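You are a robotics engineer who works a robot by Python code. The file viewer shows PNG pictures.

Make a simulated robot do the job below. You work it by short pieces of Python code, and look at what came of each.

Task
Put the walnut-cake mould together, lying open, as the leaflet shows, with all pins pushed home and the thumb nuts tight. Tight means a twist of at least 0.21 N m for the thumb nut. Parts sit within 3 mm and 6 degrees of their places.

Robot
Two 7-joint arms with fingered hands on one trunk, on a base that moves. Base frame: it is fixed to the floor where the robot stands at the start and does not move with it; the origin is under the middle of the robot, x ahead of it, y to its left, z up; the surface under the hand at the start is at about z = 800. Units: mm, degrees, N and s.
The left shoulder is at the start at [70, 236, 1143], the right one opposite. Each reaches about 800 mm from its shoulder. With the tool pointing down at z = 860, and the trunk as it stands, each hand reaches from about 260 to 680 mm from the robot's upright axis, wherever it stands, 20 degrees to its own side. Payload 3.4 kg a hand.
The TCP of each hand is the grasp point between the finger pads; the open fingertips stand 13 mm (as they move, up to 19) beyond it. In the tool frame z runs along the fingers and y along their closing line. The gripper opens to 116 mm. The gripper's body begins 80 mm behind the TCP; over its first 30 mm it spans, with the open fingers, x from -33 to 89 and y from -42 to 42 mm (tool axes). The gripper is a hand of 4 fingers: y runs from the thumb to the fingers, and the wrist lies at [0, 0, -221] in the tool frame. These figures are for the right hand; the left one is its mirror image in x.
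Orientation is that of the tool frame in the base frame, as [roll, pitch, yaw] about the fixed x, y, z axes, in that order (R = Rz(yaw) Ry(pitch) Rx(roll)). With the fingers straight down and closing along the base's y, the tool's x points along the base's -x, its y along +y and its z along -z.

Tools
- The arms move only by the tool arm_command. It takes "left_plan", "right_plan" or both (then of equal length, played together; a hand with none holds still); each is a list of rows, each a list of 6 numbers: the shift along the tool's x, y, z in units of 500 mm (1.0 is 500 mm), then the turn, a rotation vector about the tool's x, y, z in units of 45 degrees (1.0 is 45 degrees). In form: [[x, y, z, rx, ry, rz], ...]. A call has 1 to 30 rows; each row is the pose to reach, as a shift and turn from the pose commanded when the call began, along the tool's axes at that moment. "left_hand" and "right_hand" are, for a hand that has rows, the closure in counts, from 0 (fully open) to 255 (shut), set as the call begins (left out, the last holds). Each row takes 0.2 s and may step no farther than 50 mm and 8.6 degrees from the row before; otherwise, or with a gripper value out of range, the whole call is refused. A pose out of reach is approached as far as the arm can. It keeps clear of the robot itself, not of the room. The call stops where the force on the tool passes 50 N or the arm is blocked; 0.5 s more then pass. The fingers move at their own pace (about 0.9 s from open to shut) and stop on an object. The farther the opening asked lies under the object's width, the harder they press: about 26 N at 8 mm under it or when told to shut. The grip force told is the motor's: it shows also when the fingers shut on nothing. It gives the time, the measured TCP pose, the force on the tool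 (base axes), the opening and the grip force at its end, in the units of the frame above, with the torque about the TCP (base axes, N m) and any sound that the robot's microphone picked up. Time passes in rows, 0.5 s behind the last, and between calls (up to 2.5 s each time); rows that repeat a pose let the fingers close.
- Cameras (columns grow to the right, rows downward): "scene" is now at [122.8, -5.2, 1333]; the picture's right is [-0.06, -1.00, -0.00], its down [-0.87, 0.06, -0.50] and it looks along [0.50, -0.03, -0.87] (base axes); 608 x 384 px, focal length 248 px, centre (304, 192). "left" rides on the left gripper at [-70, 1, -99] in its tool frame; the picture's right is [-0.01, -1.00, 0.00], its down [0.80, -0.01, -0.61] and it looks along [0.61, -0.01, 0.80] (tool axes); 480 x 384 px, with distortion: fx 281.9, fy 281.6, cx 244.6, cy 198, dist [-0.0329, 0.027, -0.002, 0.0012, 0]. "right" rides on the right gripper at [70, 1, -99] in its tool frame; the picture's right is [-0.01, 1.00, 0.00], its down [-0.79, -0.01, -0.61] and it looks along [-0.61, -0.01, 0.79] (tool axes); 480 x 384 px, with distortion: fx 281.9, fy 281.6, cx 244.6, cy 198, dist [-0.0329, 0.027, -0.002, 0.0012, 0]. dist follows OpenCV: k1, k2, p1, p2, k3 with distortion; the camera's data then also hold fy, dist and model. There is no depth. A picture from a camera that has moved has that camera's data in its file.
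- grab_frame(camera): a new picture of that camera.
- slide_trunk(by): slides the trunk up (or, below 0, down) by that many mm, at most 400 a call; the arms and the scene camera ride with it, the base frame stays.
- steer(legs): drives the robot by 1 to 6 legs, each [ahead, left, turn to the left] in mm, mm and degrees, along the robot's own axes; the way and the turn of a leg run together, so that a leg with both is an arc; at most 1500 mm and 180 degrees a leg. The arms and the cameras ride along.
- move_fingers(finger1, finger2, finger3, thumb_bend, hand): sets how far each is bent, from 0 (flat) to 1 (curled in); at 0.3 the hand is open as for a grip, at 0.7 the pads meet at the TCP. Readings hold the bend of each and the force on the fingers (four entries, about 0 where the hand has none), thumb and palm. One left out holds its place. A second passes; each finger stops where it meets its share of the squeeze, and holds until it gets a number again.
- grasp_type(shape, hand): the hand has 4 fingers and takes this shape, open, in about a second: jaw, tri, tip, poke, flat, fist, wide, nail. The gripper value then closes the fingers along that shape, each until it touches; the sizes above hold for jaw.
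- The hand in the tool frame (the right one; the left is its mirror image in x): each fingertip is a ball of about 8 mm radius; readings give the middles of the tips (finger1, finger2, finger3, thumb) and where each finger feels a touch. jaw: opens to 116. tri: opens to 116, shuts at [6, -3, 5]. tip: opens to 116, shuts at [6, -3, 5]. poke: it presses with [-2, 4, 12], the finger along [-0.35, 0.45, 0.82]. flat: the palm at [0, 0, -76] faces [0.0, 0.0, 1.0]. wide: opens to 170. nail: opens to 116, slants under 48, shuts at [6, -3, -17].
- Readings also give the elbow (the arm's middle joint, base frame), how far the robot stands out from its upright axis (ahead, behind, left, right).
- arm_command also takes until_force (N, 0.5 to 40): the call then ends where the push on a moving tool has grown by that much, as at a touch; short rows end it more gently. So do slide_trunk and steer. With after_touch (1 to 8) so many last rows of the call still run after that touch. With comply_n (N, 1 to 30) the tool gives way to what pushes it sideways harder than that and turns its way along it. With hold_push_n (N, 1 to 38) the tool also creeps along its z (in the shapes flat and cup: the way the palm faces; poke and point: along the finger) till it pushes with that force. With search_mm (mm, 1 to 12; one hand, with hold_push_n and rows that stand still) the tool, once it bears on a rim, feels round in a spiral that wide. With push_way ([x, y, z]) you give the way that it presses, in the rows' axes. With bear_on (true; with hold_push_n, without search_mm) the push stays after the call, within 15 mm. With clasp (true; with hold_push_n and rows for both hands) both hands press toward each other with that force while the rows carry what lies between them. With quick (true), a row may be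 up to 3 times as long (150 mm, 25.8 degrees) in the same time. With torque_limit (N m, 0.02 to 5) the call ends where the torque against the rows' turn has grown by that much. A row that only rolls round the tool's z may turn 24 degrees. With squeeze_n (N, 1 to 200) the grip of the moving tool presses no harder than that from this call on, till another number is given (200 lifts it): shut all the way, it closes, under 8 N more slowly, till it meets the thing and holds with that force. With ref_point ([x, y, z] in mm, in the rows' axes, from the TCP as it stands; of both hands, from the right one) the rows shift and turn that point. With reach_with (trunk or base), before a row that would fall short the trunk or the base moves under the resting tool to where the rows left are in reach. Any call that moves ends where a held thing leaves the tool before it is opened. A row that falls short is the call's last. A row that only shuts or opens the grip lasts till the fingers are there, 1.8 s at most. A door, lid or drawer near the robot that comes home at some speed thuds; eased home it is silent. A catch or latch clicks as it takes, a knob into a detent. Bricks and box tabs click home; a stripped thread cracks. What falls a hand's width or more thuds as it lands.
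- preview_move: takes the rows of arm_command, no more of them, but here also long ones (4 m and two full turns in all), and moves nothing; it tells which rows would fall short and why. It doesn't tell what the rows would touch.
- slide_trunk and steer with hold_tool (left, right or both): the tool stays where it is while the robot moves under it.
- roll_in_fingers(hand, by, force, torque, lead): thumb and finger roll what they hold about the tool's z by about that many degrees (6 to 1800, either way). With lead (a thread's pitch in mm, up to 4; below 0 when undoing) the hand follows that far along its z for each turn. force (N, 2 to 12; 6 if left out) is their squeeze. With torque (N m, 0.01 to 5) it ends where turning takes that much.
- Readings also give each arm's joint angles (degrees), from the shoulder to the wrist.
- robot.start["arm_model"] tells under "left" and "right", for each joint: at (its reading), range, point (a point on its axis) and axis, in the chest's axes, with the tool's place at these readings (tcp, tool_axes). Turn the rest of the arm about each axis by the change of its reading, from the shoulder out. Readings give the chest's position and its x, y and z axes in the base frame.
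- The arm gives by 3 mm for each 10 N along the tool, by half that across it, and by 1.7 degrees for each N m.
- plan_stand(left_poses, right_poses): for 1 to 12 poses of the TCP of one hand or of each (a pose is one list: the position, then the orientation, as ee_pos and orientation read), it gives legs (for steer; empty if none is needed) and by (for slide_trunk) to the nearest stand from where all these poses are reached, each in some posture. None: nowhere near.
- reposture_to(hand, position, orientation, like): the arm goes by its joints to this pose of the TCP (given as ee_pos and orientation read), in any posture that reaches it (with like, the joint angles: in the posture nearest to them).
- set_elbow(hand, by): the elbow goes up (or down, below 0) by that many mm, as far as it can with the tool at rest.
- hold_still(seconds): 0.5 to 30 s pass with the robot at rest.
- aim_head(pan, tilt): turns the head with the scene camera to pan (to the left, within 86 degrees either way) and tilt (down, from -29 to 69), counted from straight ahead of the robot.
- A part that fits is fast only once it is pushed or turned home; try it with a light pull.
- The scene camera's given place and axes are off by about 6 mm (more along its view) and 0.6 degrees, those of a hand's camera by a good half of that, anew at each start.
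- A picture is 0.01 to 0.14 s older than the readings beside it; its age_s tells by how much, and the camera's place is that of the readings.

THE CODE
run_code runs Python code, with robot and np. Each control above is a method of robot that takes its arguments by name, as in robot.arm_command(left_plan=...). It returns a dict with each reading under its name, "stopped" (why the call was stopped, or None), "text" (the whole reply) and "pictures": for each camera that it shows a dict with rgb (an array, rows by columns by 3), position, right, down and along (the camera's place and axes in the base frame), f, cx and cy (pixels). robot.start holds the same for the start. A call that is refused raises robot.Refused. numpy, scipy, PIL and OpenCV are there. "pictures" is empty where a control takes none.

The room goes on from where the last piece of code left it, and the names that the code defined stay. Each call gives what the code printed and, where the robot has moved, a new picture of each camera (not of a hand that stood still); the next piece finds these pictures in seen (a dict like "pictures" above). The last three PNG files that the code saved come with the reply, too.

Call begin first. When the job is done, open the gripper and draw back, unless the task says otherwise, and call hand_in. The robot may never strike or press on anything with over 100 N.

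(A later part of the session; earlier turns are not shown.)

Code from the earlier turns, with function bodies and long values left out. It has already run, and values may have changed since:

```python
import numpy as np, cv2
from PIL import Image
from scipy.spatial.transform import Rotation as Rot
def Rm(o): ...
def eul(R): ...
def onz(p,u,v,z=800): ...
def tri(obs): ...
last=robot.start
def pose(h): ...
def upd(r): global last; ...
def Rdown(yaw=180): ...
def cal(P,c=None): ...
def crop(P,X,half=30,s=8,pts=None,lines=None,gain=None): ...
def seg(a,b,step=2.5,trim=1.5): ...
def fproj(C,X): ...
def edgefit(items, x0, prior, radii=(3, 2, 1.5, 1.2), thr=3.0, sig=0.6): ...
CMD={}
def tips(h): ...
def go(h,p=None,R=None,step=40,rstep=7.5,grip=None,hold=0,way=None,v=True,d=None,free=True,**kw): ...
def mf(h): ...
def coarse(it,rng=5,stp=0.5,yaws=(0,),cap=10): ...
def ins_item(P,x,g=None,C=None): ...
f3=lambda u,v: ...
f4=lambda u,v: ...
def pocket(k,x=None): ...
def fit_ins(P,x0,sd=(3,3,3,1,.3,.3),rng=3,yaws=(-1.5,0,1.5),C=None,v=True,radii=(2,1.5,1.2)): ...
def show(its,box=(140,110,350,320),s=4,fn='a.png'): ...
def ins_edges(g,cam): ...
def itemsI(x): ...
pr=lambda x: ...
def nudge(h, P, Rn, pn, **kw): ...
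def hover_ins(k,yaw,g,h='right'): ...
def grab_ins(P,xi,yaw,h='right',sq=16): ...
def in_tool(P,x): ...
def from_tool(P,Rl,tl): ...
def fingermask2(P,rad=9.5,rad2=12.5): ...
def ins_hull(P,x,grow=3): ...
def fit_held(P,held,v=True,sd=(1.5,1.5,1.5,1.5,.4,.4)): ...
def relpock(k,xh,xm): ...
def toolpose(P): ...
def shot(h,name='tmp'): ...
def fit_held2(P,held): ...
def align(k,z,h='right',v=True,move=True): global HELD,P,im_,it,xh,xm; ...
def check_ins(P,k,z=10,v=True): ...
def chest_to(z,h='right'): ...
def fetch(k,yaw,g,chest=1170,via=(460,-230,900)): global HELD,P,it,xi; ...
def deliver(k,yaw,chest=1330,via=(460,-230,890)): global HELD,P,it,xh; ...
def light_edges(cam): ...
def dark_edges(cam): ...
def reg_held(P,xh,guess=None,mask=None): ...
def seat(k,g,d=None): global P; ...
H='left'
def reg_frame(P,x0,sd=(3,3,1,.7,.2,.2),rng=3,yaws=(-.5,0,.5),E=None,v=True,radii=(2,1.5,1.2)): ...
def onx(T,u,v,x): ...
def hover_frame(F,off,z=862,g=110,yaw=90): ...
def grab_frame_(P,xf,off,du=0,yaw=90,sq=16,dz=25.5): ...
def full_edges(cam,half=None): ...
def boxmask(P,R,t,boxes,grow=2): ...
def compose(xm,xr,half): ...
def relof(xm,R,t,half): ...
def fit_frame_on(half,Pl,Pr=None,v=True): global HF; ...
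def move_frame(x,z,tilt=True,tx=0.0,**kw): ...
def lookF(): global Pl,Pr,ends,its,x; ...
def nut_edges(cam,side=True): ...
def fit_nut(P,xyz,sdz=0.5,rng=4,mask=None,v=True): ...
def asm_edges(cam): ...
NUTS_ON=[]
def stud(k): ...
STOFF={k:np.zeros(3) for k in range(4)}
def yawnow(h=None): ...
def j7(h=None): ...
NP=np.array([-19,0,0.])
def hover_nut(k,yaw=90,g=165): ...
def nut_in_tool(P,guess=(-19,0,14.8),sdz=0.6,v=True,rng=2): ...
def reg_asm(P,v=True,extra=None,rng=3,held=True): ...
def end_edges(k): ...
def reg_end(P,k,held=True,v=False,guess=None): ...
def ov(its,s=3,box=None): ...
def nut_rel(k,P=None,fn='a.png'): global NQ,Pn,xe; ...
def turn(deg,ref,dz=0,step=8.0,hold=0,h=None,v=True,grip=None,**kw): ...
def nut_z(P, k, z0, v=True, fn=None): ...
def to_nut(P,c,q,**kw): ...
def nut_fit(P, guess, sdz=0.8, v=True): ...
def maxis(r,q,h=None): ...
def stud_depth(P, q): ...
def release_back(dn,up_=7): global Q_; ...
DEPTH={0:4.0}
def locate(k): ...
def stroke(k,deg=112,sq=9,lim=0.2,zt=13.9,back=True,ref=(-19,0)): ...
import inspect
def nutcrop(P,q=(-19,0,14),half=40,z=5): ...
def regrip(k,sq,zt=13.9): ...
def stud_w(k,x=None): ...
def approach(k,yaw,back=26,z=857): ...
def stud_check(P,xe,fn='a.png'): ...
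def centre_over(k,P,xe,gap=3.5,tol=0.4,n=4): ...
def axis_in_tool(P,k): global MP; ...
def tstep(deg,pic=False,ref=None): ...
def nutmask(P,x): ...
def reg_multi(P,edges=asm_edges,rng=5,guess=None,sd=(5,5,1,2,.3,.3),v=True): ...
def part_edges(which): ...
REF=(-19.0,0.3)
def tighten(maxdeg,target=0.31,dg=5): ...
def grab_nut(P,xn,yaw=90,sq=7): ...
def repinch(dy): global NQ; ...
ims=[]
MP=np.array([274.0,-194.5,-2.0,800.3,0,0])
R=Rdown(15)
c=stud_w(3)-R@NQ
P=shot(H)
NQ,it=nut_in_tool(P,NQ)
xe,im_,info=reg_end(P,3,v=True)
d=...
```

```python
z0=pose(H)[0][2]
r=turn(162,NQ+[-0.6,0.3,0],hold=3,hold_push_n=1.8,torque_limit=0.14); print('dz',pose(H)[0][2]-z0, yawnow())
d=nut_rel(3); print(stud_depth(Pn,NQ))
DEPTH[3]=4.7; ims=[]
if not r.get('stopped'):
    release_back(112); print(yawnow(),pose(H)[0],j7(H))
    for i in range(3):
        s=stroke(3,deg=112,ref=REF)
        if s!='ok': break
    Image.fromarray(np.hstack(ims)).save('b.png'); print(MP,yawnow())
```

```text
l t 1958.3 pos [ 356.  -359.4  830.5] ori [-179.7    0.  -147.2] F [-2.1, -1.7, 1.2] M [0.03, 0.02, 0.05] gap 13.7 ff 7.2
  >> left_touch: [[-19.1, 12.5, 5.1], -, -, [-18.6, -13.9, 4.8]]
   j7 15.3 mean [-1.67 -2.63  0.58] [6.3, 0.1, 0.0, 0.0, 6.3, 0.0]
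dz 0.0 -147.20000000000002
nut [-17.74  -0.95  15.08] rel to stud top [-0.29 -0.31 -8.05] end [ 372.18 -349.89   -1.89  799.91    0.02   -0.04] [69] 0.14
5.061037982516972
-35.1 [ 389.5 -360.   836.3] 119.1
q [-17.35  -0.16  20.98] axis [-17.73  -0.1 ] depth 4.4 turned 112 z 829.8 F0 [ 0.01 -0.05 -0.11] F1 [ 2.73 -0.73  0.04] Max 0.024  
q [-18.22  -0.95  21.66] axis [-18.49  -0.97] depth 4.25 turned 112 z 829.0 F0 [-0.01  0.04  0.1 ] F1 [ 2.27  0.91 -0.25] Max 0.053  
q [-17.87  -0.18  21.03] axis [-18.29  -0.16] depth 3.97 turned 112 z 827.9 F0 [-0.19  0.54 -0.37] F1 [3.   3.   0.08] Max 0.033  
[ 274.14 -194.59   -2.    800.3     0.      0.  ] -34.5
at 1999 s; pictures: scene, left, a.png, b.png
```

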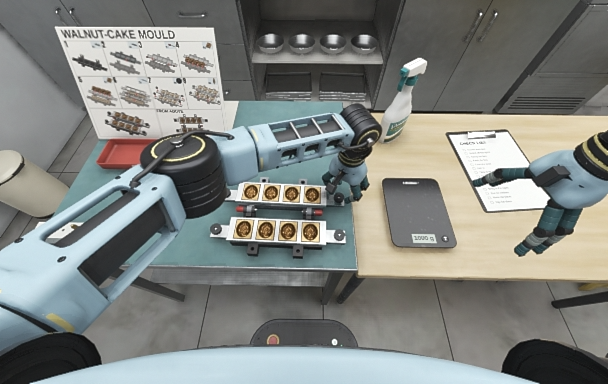

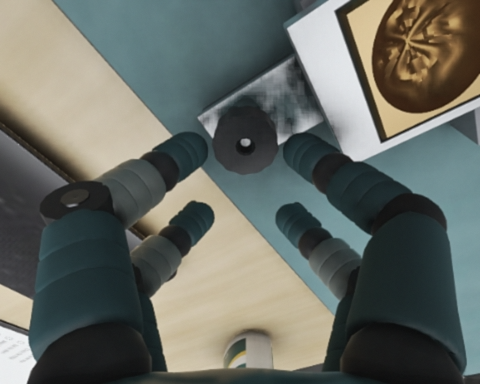

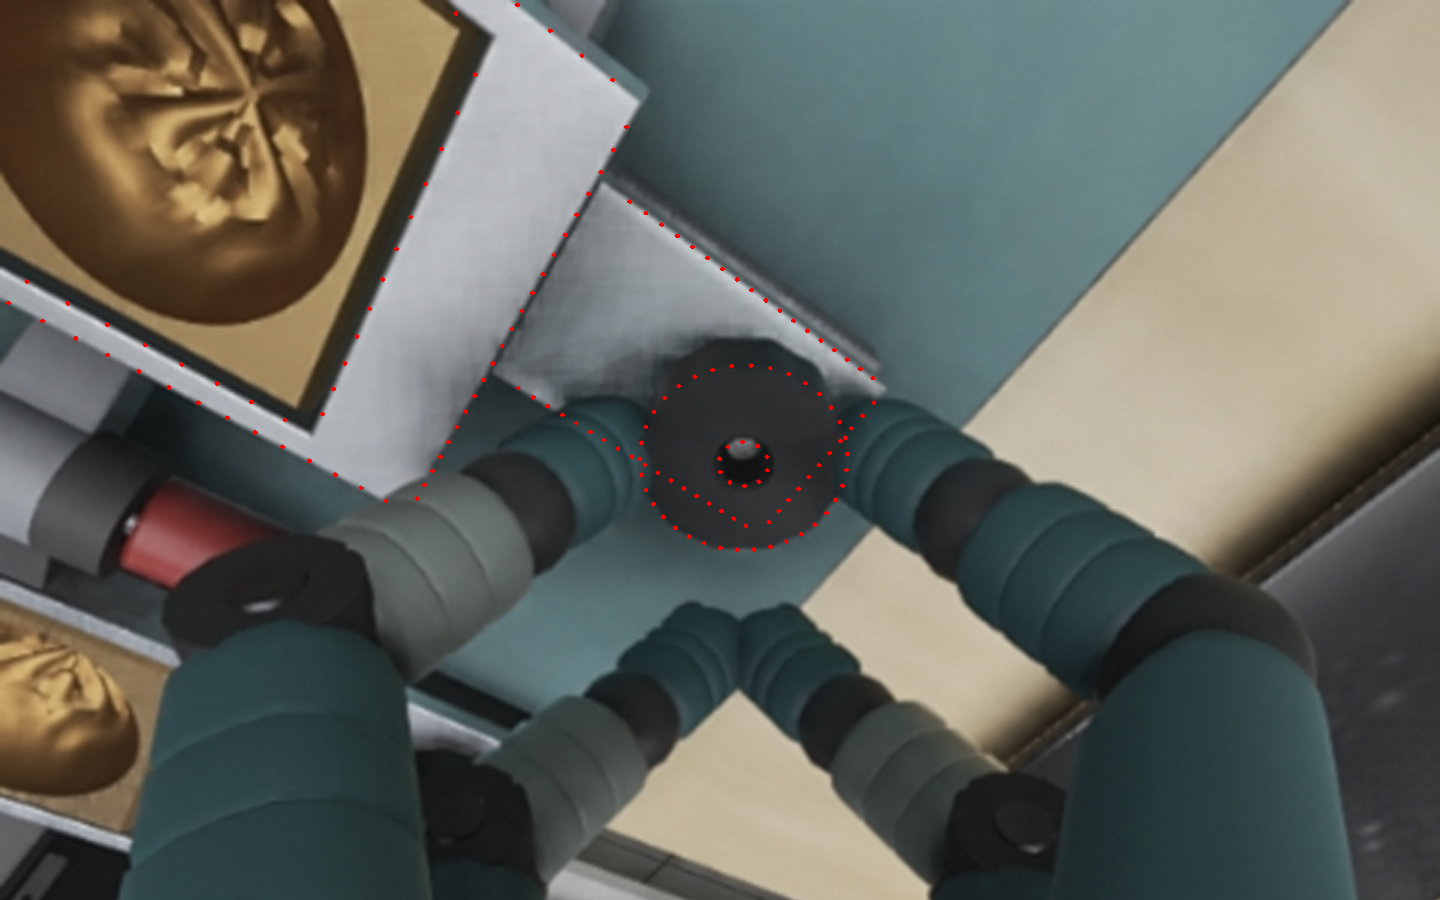

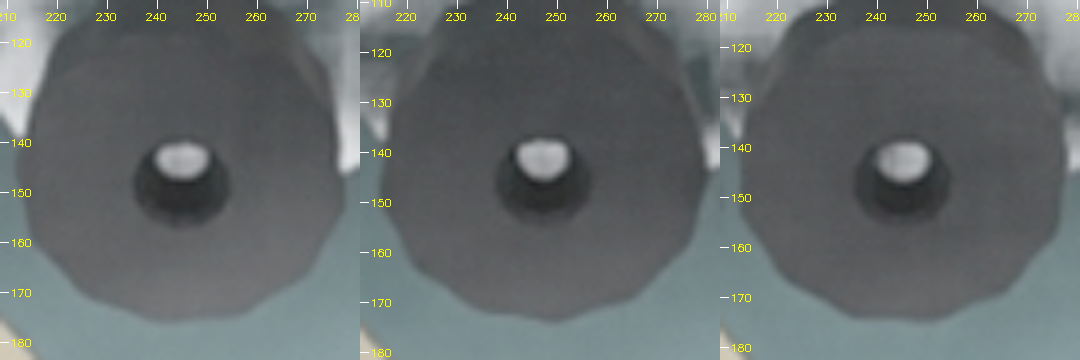

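```python
ims=[]; REF=(-19.6,0.2)
for i in range(7):
    s=stroke(3,deg=112,ref=REF,sq=9)
    if s!='ok': break
Image.fromarray(np.hstack(ims[-5:])).save('a.png'); print(MP,yawnow(),DEPTH)
```

```text
q [-18.46  -0.04  21.  ] axis [-18.72   0.  ] depth 3.76 turned 112 z 828.8 F0 [ 0.07  0.27 -0.03] F1 [-1.43 -0.13 -0.04] Max 0.022  
q [-17.2   -1.12  21.13] axis [-17.57  -1.17] depth 3.7 turned 112 z 828.2 F0 [ 0.17 -0.46  0.01] F1 [-1.37 -1.03  0.09] Max 0.050  
q [-17.38  -1.06  22.1 ] axis [-17.72  -0.9 ] depth 3.23 turned 112 z 828.0 F0 [-0.02  0.05 -0.12] F1 [4.05 0.35 0.01] Max 0.063  
q [-17.28  -1.46  21.26] axis [-17.57  -1.46] depth 2.88 turned 112 z 827.1 F0 [ 0.26 -0.34 -0.37] F1 [-0.86 -0.43 -0.07] Max 0.028  
q [-18.4   -0.76  20.89] axis [-18.62  -0.79] depth 2.44 turned 112 z 827.4 F0 [-0.02  0.21 -0.24] F1 [-0.97  0.83  0.1 ] Max 0.044  
q [-16.69  -0.67  21.47] axis [-17.1   -0.62] depth 2.47 turned 112 z 827.6 F0 [ 0.1   0.33 -0.28] F1 [ 1.62 -2.02 -0.54] Max -0.002  
q [-17.68  -0.31  21.39] axis [-17.94  -0.25] depth 2.3 turned 112 z 826.0 F0 [ 0.18  0.69 -0.3 ] F1 [ 0.51  1.83 -1.44] Max 0.025  
[ 274.02 -195.64   -2.    800.3     0.      0.  ] -34.6 {0: 1.9, 2: 1.2, 1: 1.5, 3: np.float64(2.054847222222222)}
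at 2084 s; pictures: scene, a.png
```

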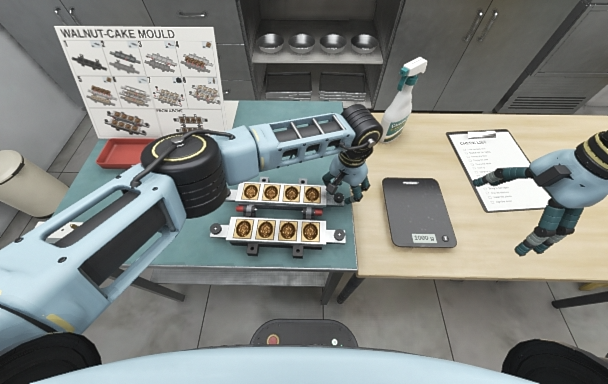

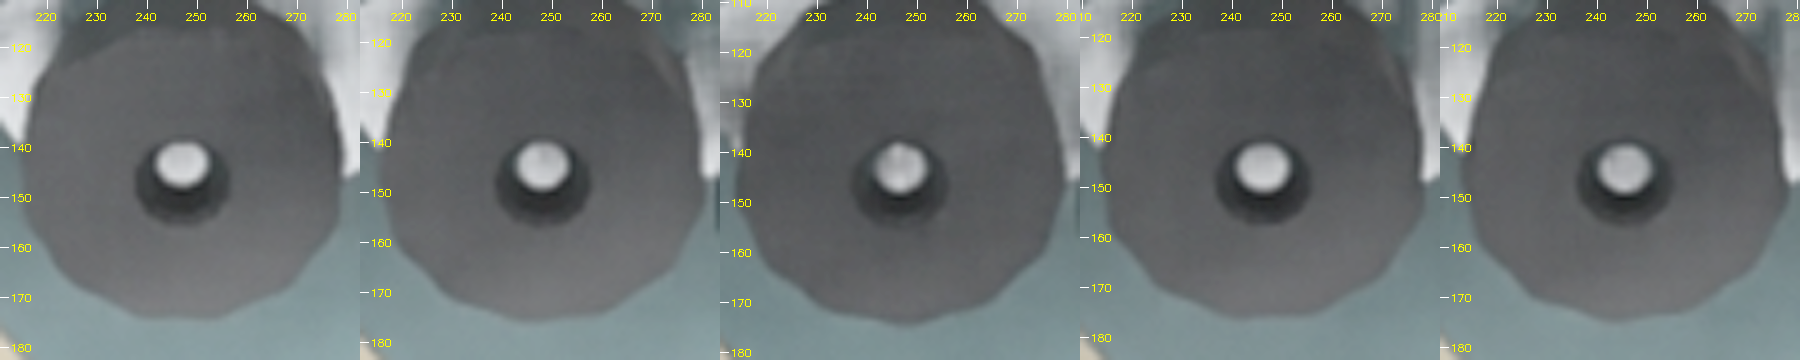

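```python
ims=[]
for i in range(5):
    s=stroke(3,deg=112,ref=REF,sq=10)
    if s!='ok': break
Image.fromarray(np.hstack(ims[-5:])).save('a.png'); print(MP,yawnow(),DEPTH)
```

```text
q [-17.5   -2.02  21.3 ] axis [-17.78  -1.91] depth 1.76 turned 112 z 827.2 F0 [ 0.13  0.14 -0.53] F1 [ 0.85 -1.77  0.14] Max 0.044  
q [-17.8   -0.47  20.19] axis [-18.11  -0.51] depth 1.35 turned 112 z 826.5 F0 [-0.06  0.27 -0.42] F1 [ 1.96 -0.51 -0.04] Max 0.110  
q [-17.46  -1.74  21.31] axis [-17.98  -1.88] depth 1.14 turned 112 z 826.4 F0 [ 0.35  0.06 -0.69] F1 [-0.95 -0.51 -0.68] Max -0.000  
q [-18.43   1.    20.8 ] axis [-18.97   0.94] depth 1.49 turned 73 z 827.0 F0 [ 0.3   0.1  -0.27] F1 [-0.6   0.72  0.5 ] Max 0.156 stopped in row 10 (left hand): the torque grew by the amount asked; the commanded pose is now the measured one 
[ 273.18 -195.14   -2.    800.3     0.      0.  ] -108.19999999999999 {0: 1.9, 2: 1.2, 1: 1.5, 3: np.float64(1.0896249999999996)}
at 2128 s; pictures: scene, left, a.png
```

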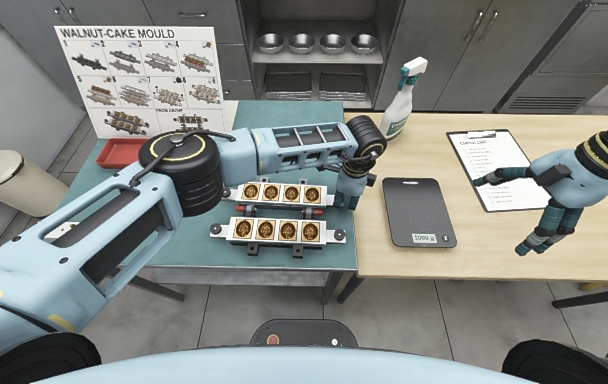

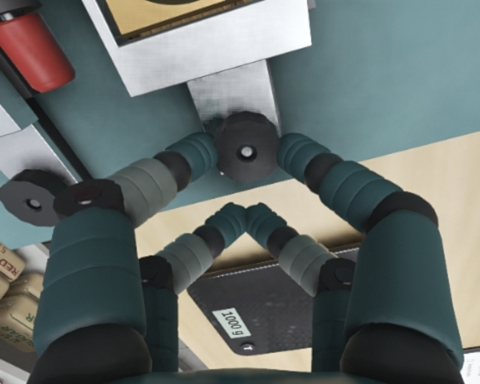

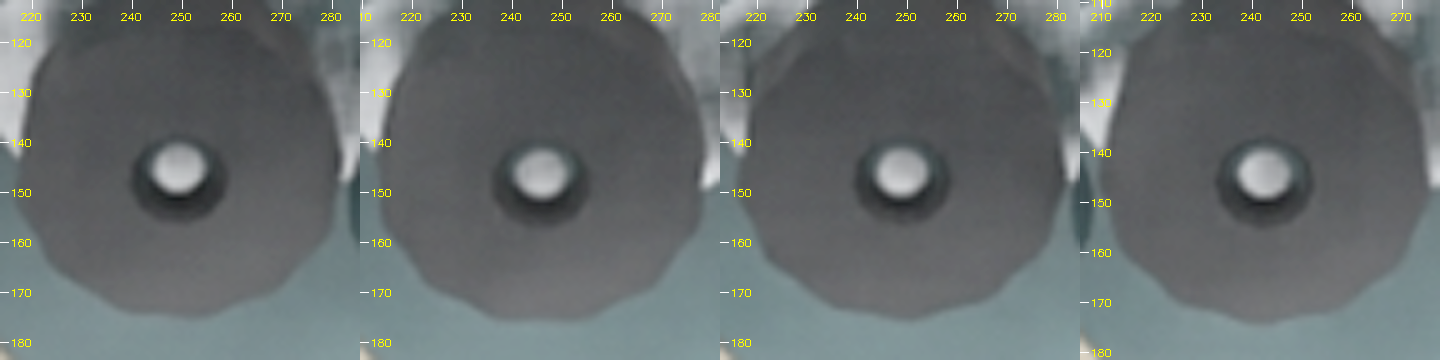

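```python
release_back(62); print(yawnow()); DEPTH[3]=1.2; REF=(-19.3,0.2)
r=regrip(3,22); ims=[]
s,tot=tighten(95,dg=5); print(s,tot)
Image.fromarray(np.hstack(ims[-6:])).save('a.png')
```

```text
-46.60000000000001
q [-18.4   -1.82  22.5 ] axis [-19.04  -1.78  23.69] depth 0.8226276388873259 F [ 0.14 -0.29 -1.26] [-0.03, 0.04, -0.1] [19.9, 0.1, 0.1, 0.1, 19.9, 0.0] 14.6 [[-18.0, 15.2, 4.2], None, None, [-19.2, -12.0, 3.0]] z 825.7
yaw -51.3 F [-1.38 -2.39 -0.02] Mz 0.02 Max 0.065 19.5 20.9  
yaw -56.3 F [-0.92 -1.04  0.3 ] Mz 0.23 Max 0.250 21.4 20.7  
yaw -61.1 F [ 1.03 -0.68 -0.05] Mz 0.28 Max 0.293 22.6 22.1  
yaw -65.8 F [ 1.11 -0.57  0.14] Mz 0.25 Max 0.261 22.6 22.5  
yaw -70.9 F [-0.43 -2.34  0.11] Mz 0.3 Max 0.344 21.3 23.6  
yaw -76.1 F [ 0.22 -2.08  0.34] Mz 0.2 Max 0.239 20.7 22.3  
yaw -81.0 F [-0.58 -1.95 -0.11] Mz 0.31 Max 0.347 21.4 23.8  
yaw -85.7 F [-1.9   0.13 -0.2 ] Mz 0.32 Max 0.318 22.8 23.2  
tight 40
at 2149 s; pictures: scene, left, a.png
```

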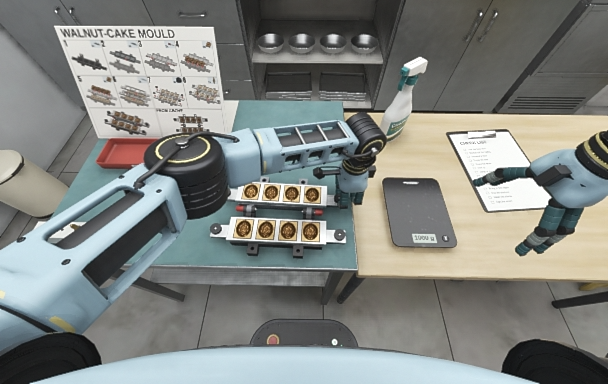

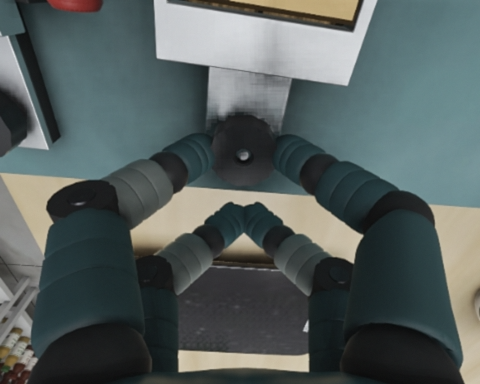

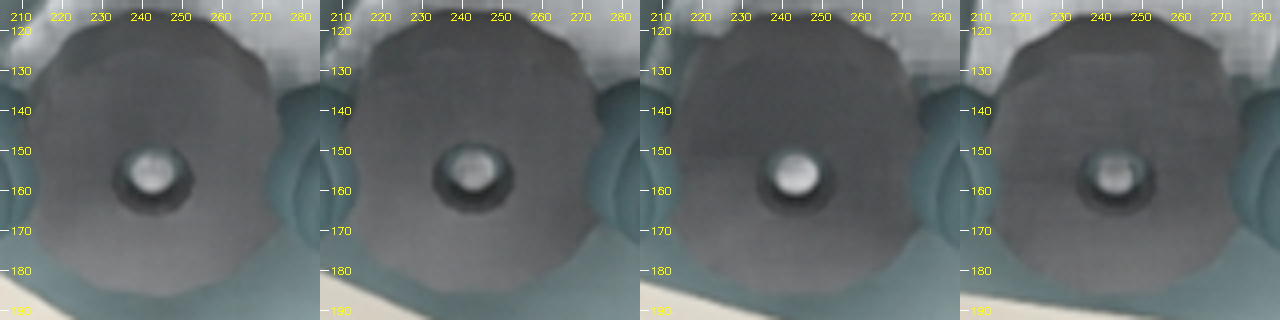

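```python
r=turn(-3,REF,step=2,hold=2,v=False)
release_back(4,up_=10); NUTS_ON.append(3)
go(H,d=[0,0,45],step=12,grip=60,v=False)
# camera on the -y side looking towards +y, pitched flatter
go(H,[330,-350,900],Rdown(180),step=20,v=False)
go(H,[326,-372,880],Rm([180,0,95]),step=20,v=False); print(j7(H))
P1=shot(H); Image.fromarray(cv2.resize(P1['rgb'],None,fx=3,fy=3,interpolation=cv2.INTER_CUBIC)).save('a.png')
```

```text
-94.1
at 2161 s; pictures: scene, left, a.png
```

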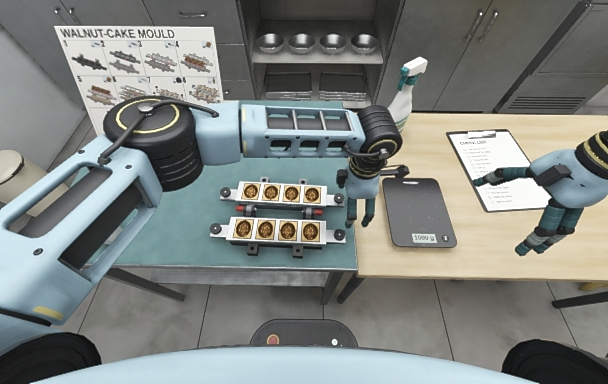

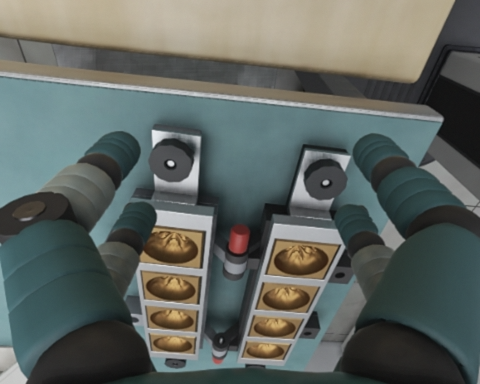

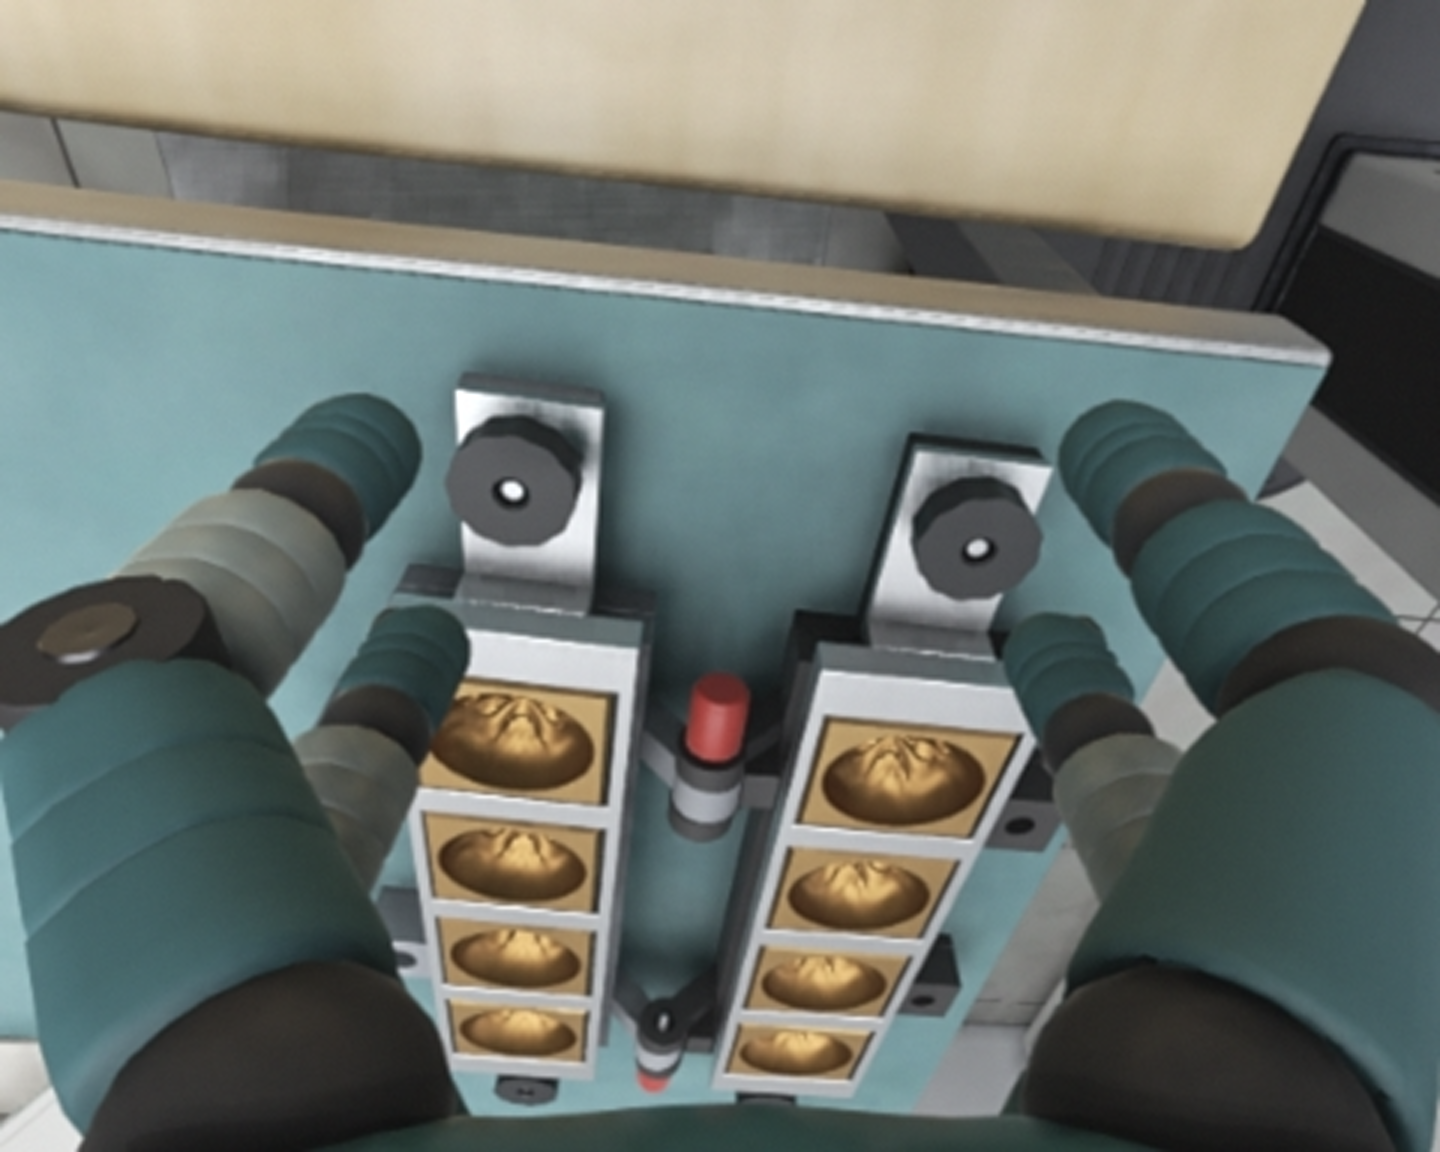

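```python
go(H,[320,-200,925],Rdown(180),step=30,grip=0,v=False)
go(H,[290,230,925],Rdown(180),step=35,v=False); go(H,[275,248,895],Rdown(180),step=12,hold=2,v=False); print(j7(H))
G1=shot(H)
go(H,[265,248,915],Rdown(265),step=12,v=False); go(H,[262,248,915],Rdown(350),step=12,v=False); go(H,[240,248,893],Rdown(360),step=12,hold=2,v=False); print(j7(H))
G2=shot(H)
Image.fromarray(np.hstack([cv2.resize(P_['rgb'],None,fx=2,fy=2,interpolation=cv2.INTER_CUBIC) for P_ in (G1,G2)])).save('a.png')
```

```text
-83.6
95.4
at 2176 s; pictures: scene, left, a.png
```

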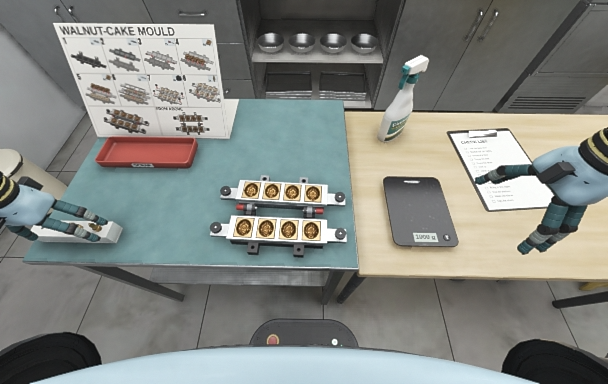

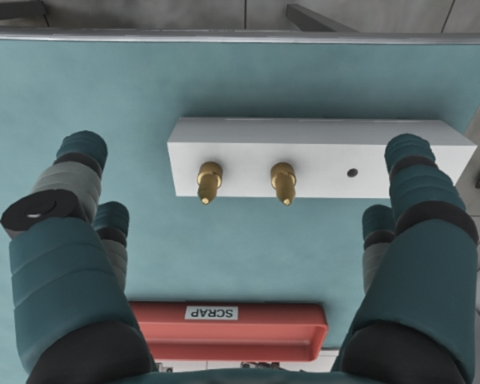

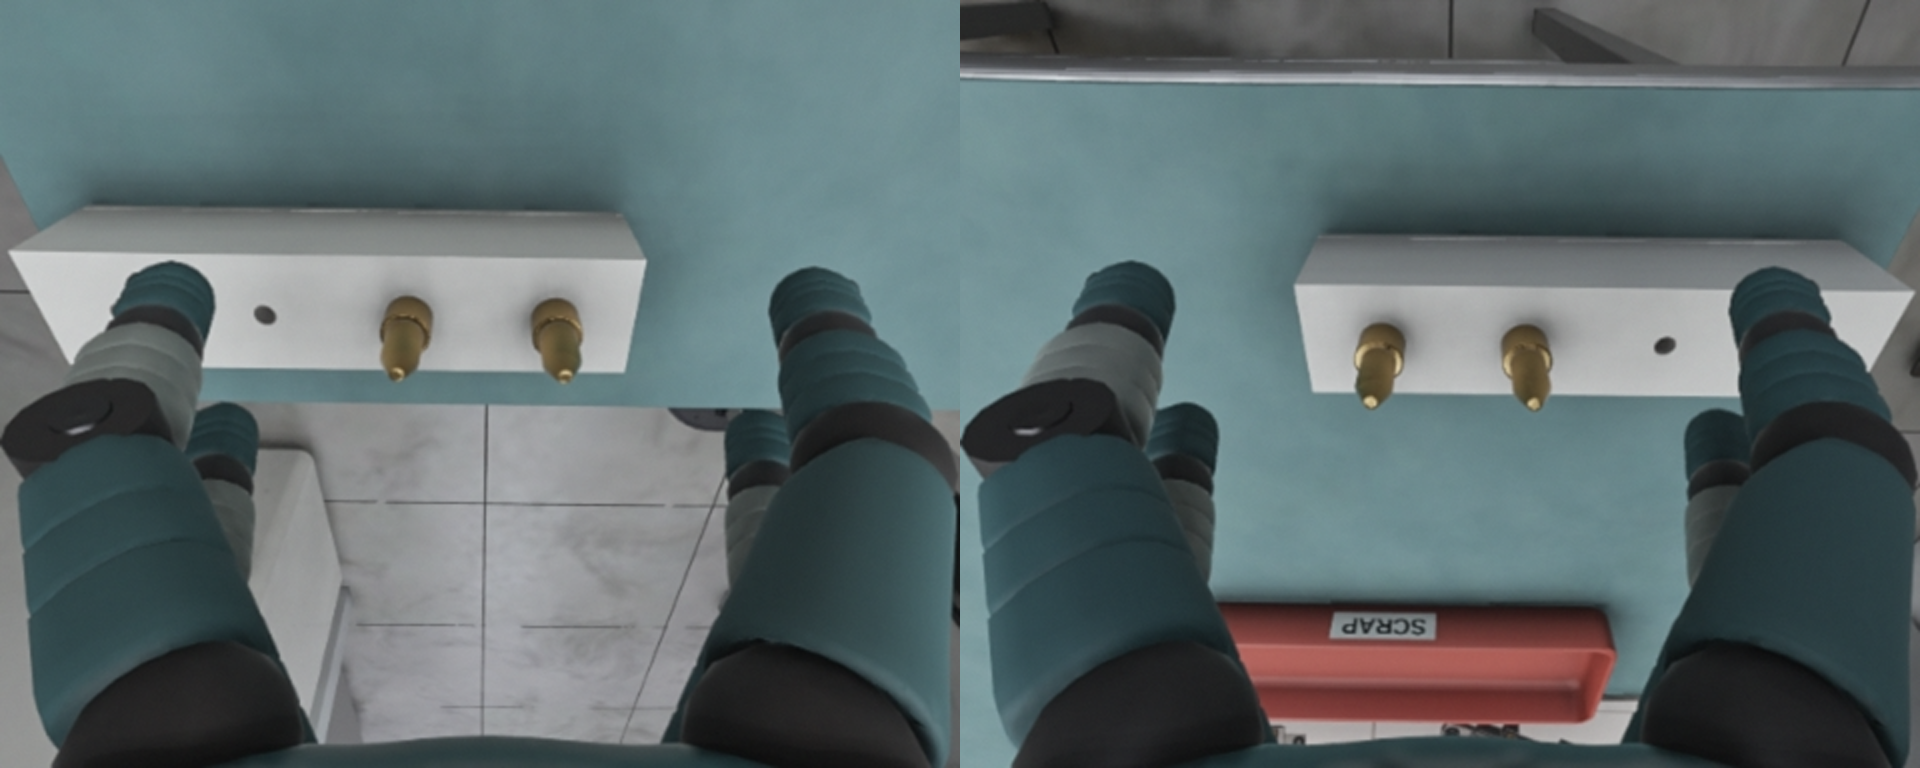

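```python
a=[crop(G1,[203,168],30,8,gain=0.7),crop(G1,[279,169],30,8,gain=0.7),crop(G2,[210,182],30,8,gain=0.7),crop(G2,[284,182],30,8,gain=0.7)]
Image.fromarray(np.hstack(a)).save('a.png'); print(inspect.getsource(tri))
print(tri([G1,G2],[(282.3,187.7),(205.3,200.8)]),tri([G1,G2],[(198.8,187.0),(287.3,201.5)]))
```

```text
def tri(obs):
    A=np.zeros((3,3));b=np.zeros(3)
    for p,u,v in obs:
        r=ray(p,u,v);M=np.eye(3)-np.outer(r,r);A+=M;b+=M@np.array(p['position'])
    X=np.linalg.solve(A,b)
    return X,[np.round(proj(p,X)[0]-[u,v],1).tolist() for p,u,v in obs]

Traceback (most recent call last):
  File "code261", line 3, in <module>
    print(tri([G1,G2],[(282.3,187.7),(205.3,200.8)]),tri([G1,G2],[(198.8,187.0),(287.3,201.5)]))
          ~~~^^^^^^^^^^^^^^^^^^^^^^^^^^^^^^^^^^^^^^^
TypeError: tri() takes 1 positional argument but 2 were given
at 2176 s; pictures: a.png
```

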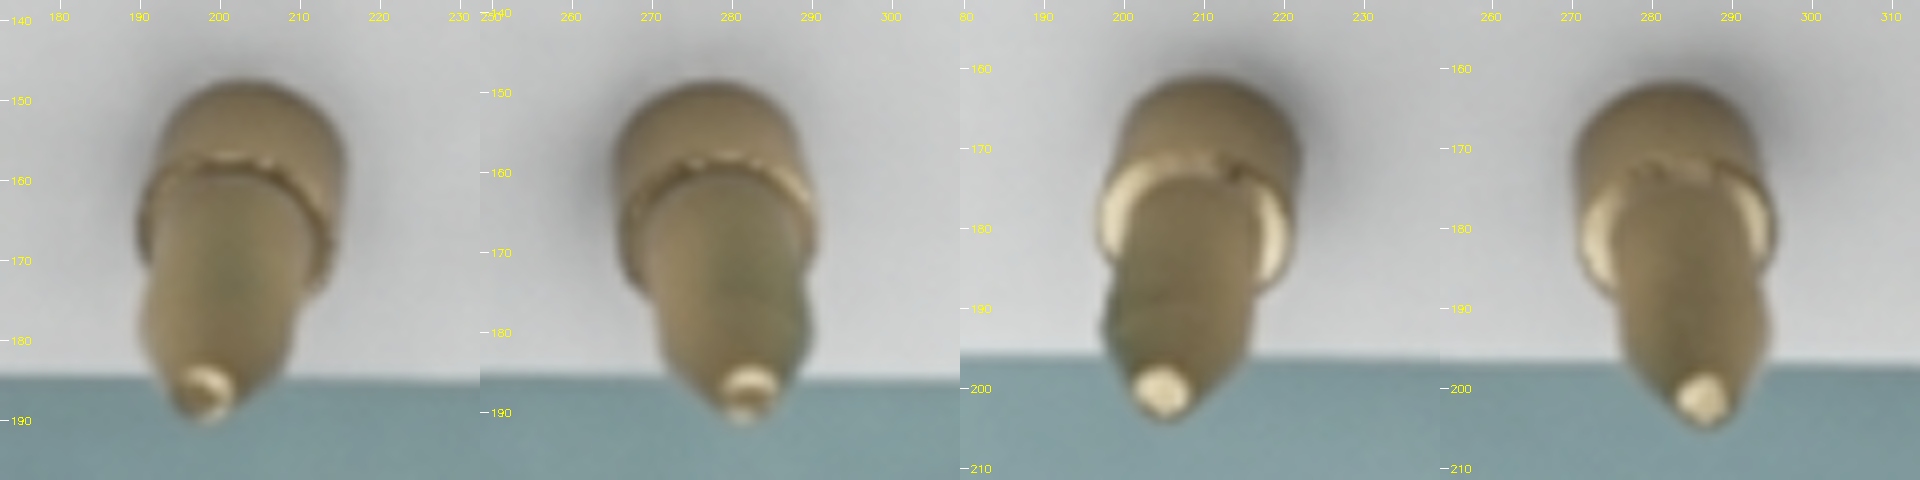

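```python
GP=dict(r1=7.0,h1=10.,r2=5.,h2=23.,r3=1.8,h3=30.4,rl=4.,L=0.)
def gp_edges(g,cam,low=False):
    d=np.array(cam[:2]);D=np.linalg.norm(d);a0=np.arctan2(d[1],d[0]); E=[]
    pt=lambda r,a,z:[r*np.cos(a),r*np.sin(a),z]
    def arc(z,aa,ab,rr,n=10):
        a=np.linspace(aa,ab,n); return np.c_[rr*np.cos(a),rr*np.sin(a),np.full(len(a),z),-np.sin(a),np.cos(a),0*a]
    def sil(ra,za,rb,zb,n,m=0.8):
        k=(rb-ra)/(zb-za); al=np.arccos(np.clip((ra+k*(cam[2]-za))/D,-1,1))
        return [seg(pt(ra,a0+s*al,za),pt(rb,a0+s*al,zb),-n,m) for s in(1,-1)],al
    e,al=sil(g['r1'],0,g['r1'],g['h1'],5); E+=e; E.append(arc(0,a0-al,a0+al,g['r1'],12))
    E+=[arc(g['h1'],a0+s*al,a0+s*(al+.6),g['r1'],3) for s in(1,-1)]
    E.append(arc(g['h1'],a0-al,a0+al,g['r2'],8))
    e,al=sil(g['r2'],g['h1']+7,g['r2'],g['h2'],4); E+=e
    e,al=sil(g['r2'],g['h2'],g['r3'],g['h3'],4); E+=e
    E.append(arc(g['h3'],a0+al,a0+2*np.pi-al,g['r3'],5))
    return np.vstack(E)
print(tri([(cal(G1),282.3,187.7),(cal(G2),205.3,200.8)]),tri([(cal(G1),198.8,187.0),(cal(G2),287.3,201.5)]))
keys=['r1','h1','r2','h2','r3','h3']
def items(x):
    g=dict(zip(keys,x[:6])); out=[]
    for i,(P_,j) in enumerate([(G1,0),(G1,1),(G2,0),(G2,1)]):
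        C=cal(P_); t=np.r_[x[6+2*i:8+2*i],839.]; out.append((P_,C,gp_edges(g,C['position']-t),np.eye(3),t,[],[]))
    return out
x0=np.r_[[GP[k] for k in keys],np.concatenate([onz(cal(P_),u,v,869.4)[:2] for P_,u,v in [(G1,282.3,187.7),(G1,198.8,187.),(G2,205.3,200.8),(G2,287.3,201.5)]])]
x,info=edgefit(items,x0,lambda x:(x-x0)/np.r_[[2]*6,[3]*8],radii=(3,2,1.5,1.2)); print(x0,x,info['n'],info['mad'])
def ovc(it,half=30,s=8,c=None):
    P,C,E,R,t=it[:5]; X=E[:,:3]@R.T+t; uv=fproj(C,X); c=uv.mean(0) if c is None else c; x0_,y0_=int(round(c[0]))-half,int(round(c[1]))-half
    im=crop(P,c,half,s,gain=0.7).copy()
    for u_,v_ in uv: cv2.circle(im,(int((u_-x0_+.5)*s),int((v_-y0_+.5)*s)),2,(255,0,0),-1)
    return im
Image.fromarray(np.hstack([ovc(i_) for i_ in items(x)])).save('a.png')
```

```text
(array([260.34, 226.73, 869.72]), [[-0.5, -0.1], [-0.5, 0.0]]) (array([260.01, 271.34, 869.74]), [[-0.7, 0.1], [-0.7, -0.1]])
[  7.    10.     5.    23.     1.8   30.4  260.09 226.42 259.82 271.03 260.56 226.94 260.33 271.78] [  7.45  10.95   5.36  22.67   3.26  27.83 259.92 226.63 259.91 271.65 260.7  226.83 260.55 271.63] [55, 56, 56, 56] 0.1014957307837897
at 2176 s; pictures: a.png
```

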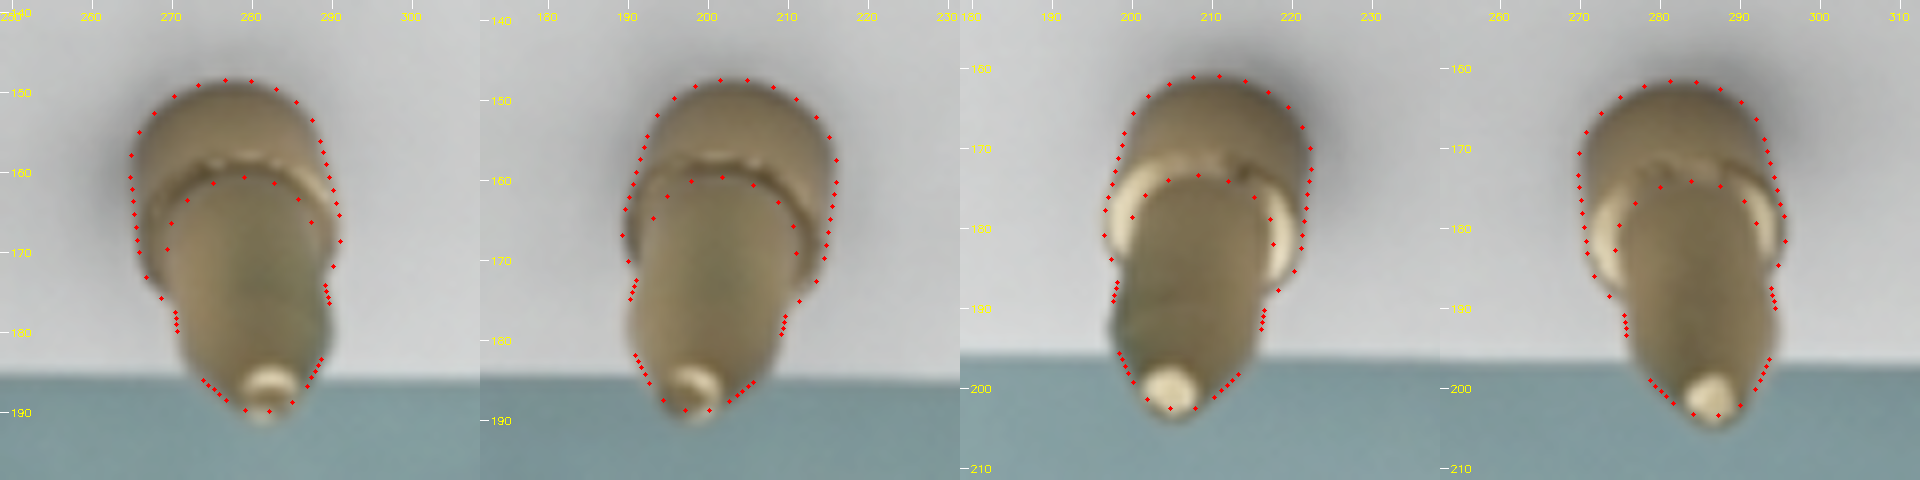

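```python
GP.update(r1=7.35,h1=10.7,r2=5.3,h2=23.3,r3=2.3,h3=30.0)
GPIN=[np.array([260.3,226.7,839.]),np.array([260.2,271.6,839.])]
def fit_gp(P,t0,sd=(3,3,.3),tilt=0.01,rng=3,v=True,mask=None,edges=None,x0=None):
    # pose of a guide pin (origin: collar's underside) in the TOOL frame: x,y,z and tilts about tool x, y
    Q=dict(P); Q['mask']=fingermask2(P,6.5,9.5) if mask is None else mask; C=cal(P); Rt=Rm(P['ori']); F=np.diag([1.,-1,-1]); edges=edges or gp_edges
    def it(x):
        R=Rt@Rot.from_rotvec(np.radians([x[3],x[4],0])).as_matrix()@F; t=P['tcp']+Rt@x[:3]
        return [(Q,C,edges(GP,R.T@(C['position']-t)),R,t,[],[])]
    x0=np.r_[t0,0,0] if len(t0)==3 else np.array(t0,float); xs=x0.copy()
    if rng: s,d,_=coarse(it(x0)[0],rng,cap=25); xs[:3]+=Rt.T@d
    x,info=edgefit(it,xs,lambda x:(x-xs)/np.r_[sd,tilt,tilt],radii=(2,1.5,1.2))
    if v: print('pin in tool',x,info['n'],round(info['mad'],2))
    return x,it(x)[0]
go(H,[250,240,905],Rdown(275),step=12,grip=198,v=False); go(H,[245,230,900],Rdown(190),step=12,v=False)
def over_pin(j,z=872):
    R=Rdown(180); c=GPIN[j]-R@NP
    go(H,[c[0],c[1],892],R,step=10,hold=2,grip=198,v=False)
    for zz in (z,860):
        P=shot(H); q,it=fit_gp(P,in_tool_(P,GPIN[j])); w=P['tcp']+Rm(P['ori'])@q[:3]; GPIN[j][:2]=w[:2]; c=w-R@[-18.8,0.3,0]
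        nudge(H,P,R,[c[0],c[1],P['tcp'][2]],step=3,v=False)
        r=go(H,[CMD[H][0][0],CMD[H][0][1],CMD[H][0][2]+zz-P['tcp'][2]],step=3,hold=2,until_force=3,v=False)
        if r.get('stopped'): break
    P=shot(H); q,it=fit_gp(P,in_tool_(P,GPIN[j])); return P,q,it
def in_tool_(P,w): return Rm(P['ori']).T@(np.array(w)-P['tcp'])
P,q,it=over_pin(0); print(tips(H),pose(H)[0])
Image.fromarray(ovc(it,60,8)).save('a.png')
```

```text
pin in tool [-19.62  -0.57  52.2   -0.    -0.  ] [51] 0.24
pin in tool [-18.8    0.49  31.99  -0.    -0.  ] [52] 0.18
pin in tool [-18.86   0.16  22.21  -0.    -0.  ] [48] 0.24
[[-18.6  20.1   4.9]
 [ 19.   19.7   3.8]
 [ 18.7 -21.3   4.9]
 [-19.7 -21.5   3.6]] [241.7 224.9 862. ]
at 2187 s; pictures: scene, left, a.png
```

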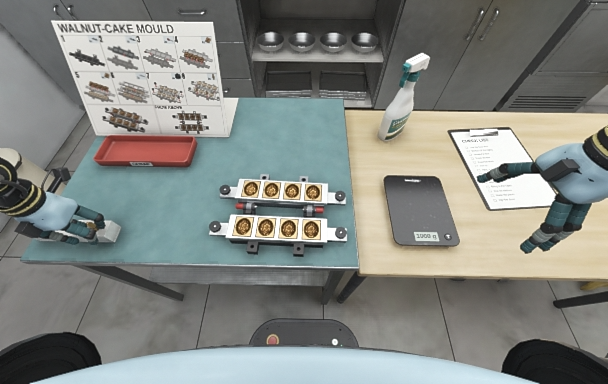

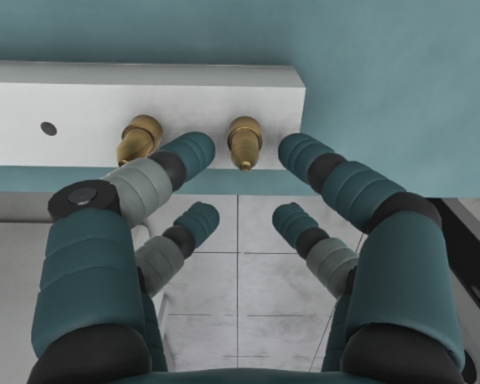

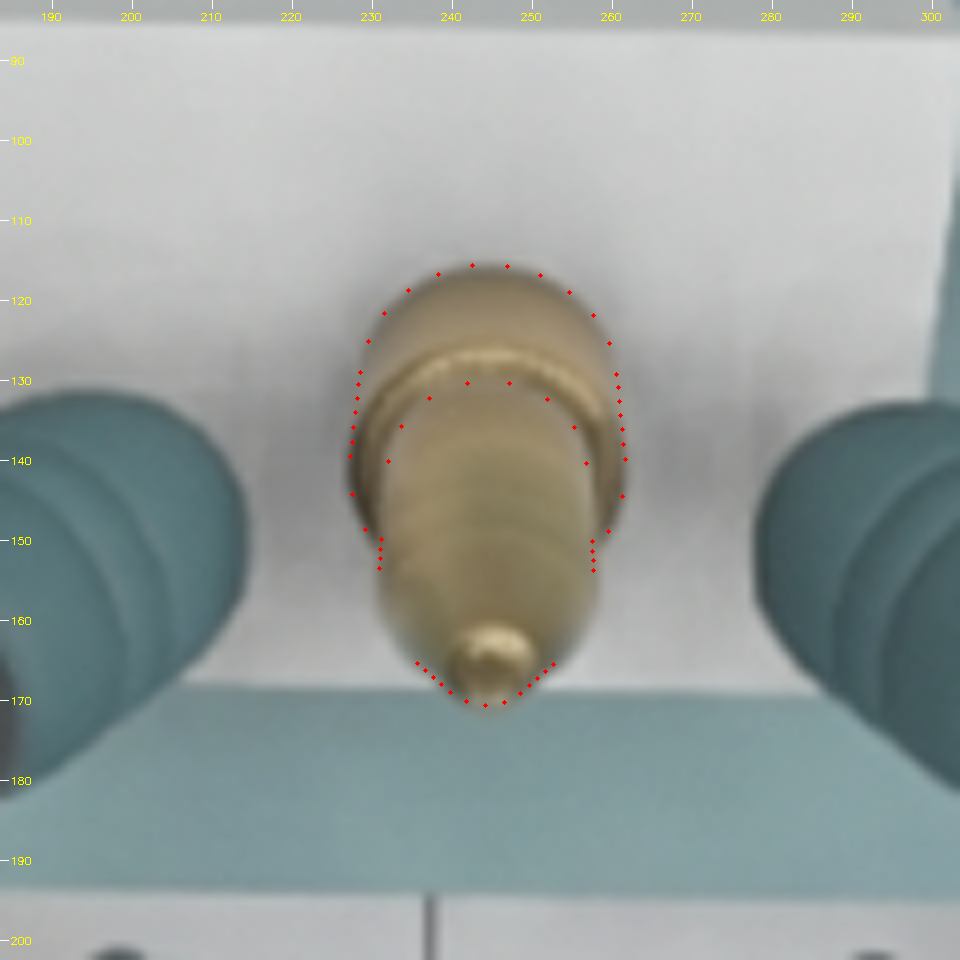

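```python
r=go(H,d=[0,0,-10],step=0.8,until_force=1.8,free=False); print(mf(H))
P=shot(H); q,it=fit_gp(P,[-18.8,0.2,14.5],sd=(3,3,.2)); q2,_=fit_gp(P,[-18.8,0.2,14.5],sd=(3,3,3)); print(P['tcp'])
Image.fromarray(ovc(it,60,8)).save('a.png')
```

```text
l t 2189.8 pos [241.6 225.2 854. ] ori [-179.8    0.1 -179.7] F [0.5, 1.0, -0.2] M [0.0, 0.0, -0.01] gap 26.7 ff 0.1
  >> stopped in row 11 (left hand): force reached
None
pin in tool [-19.04   0.46  14.48  -0.     0.  ] [52] 0.2
pin in tool [-19.13   0.46  14.29  -0.     0.  ] [52] 0.22
[241.46 225.42 854.89]
at 2190 s; pictures: scene, left, a.png
```

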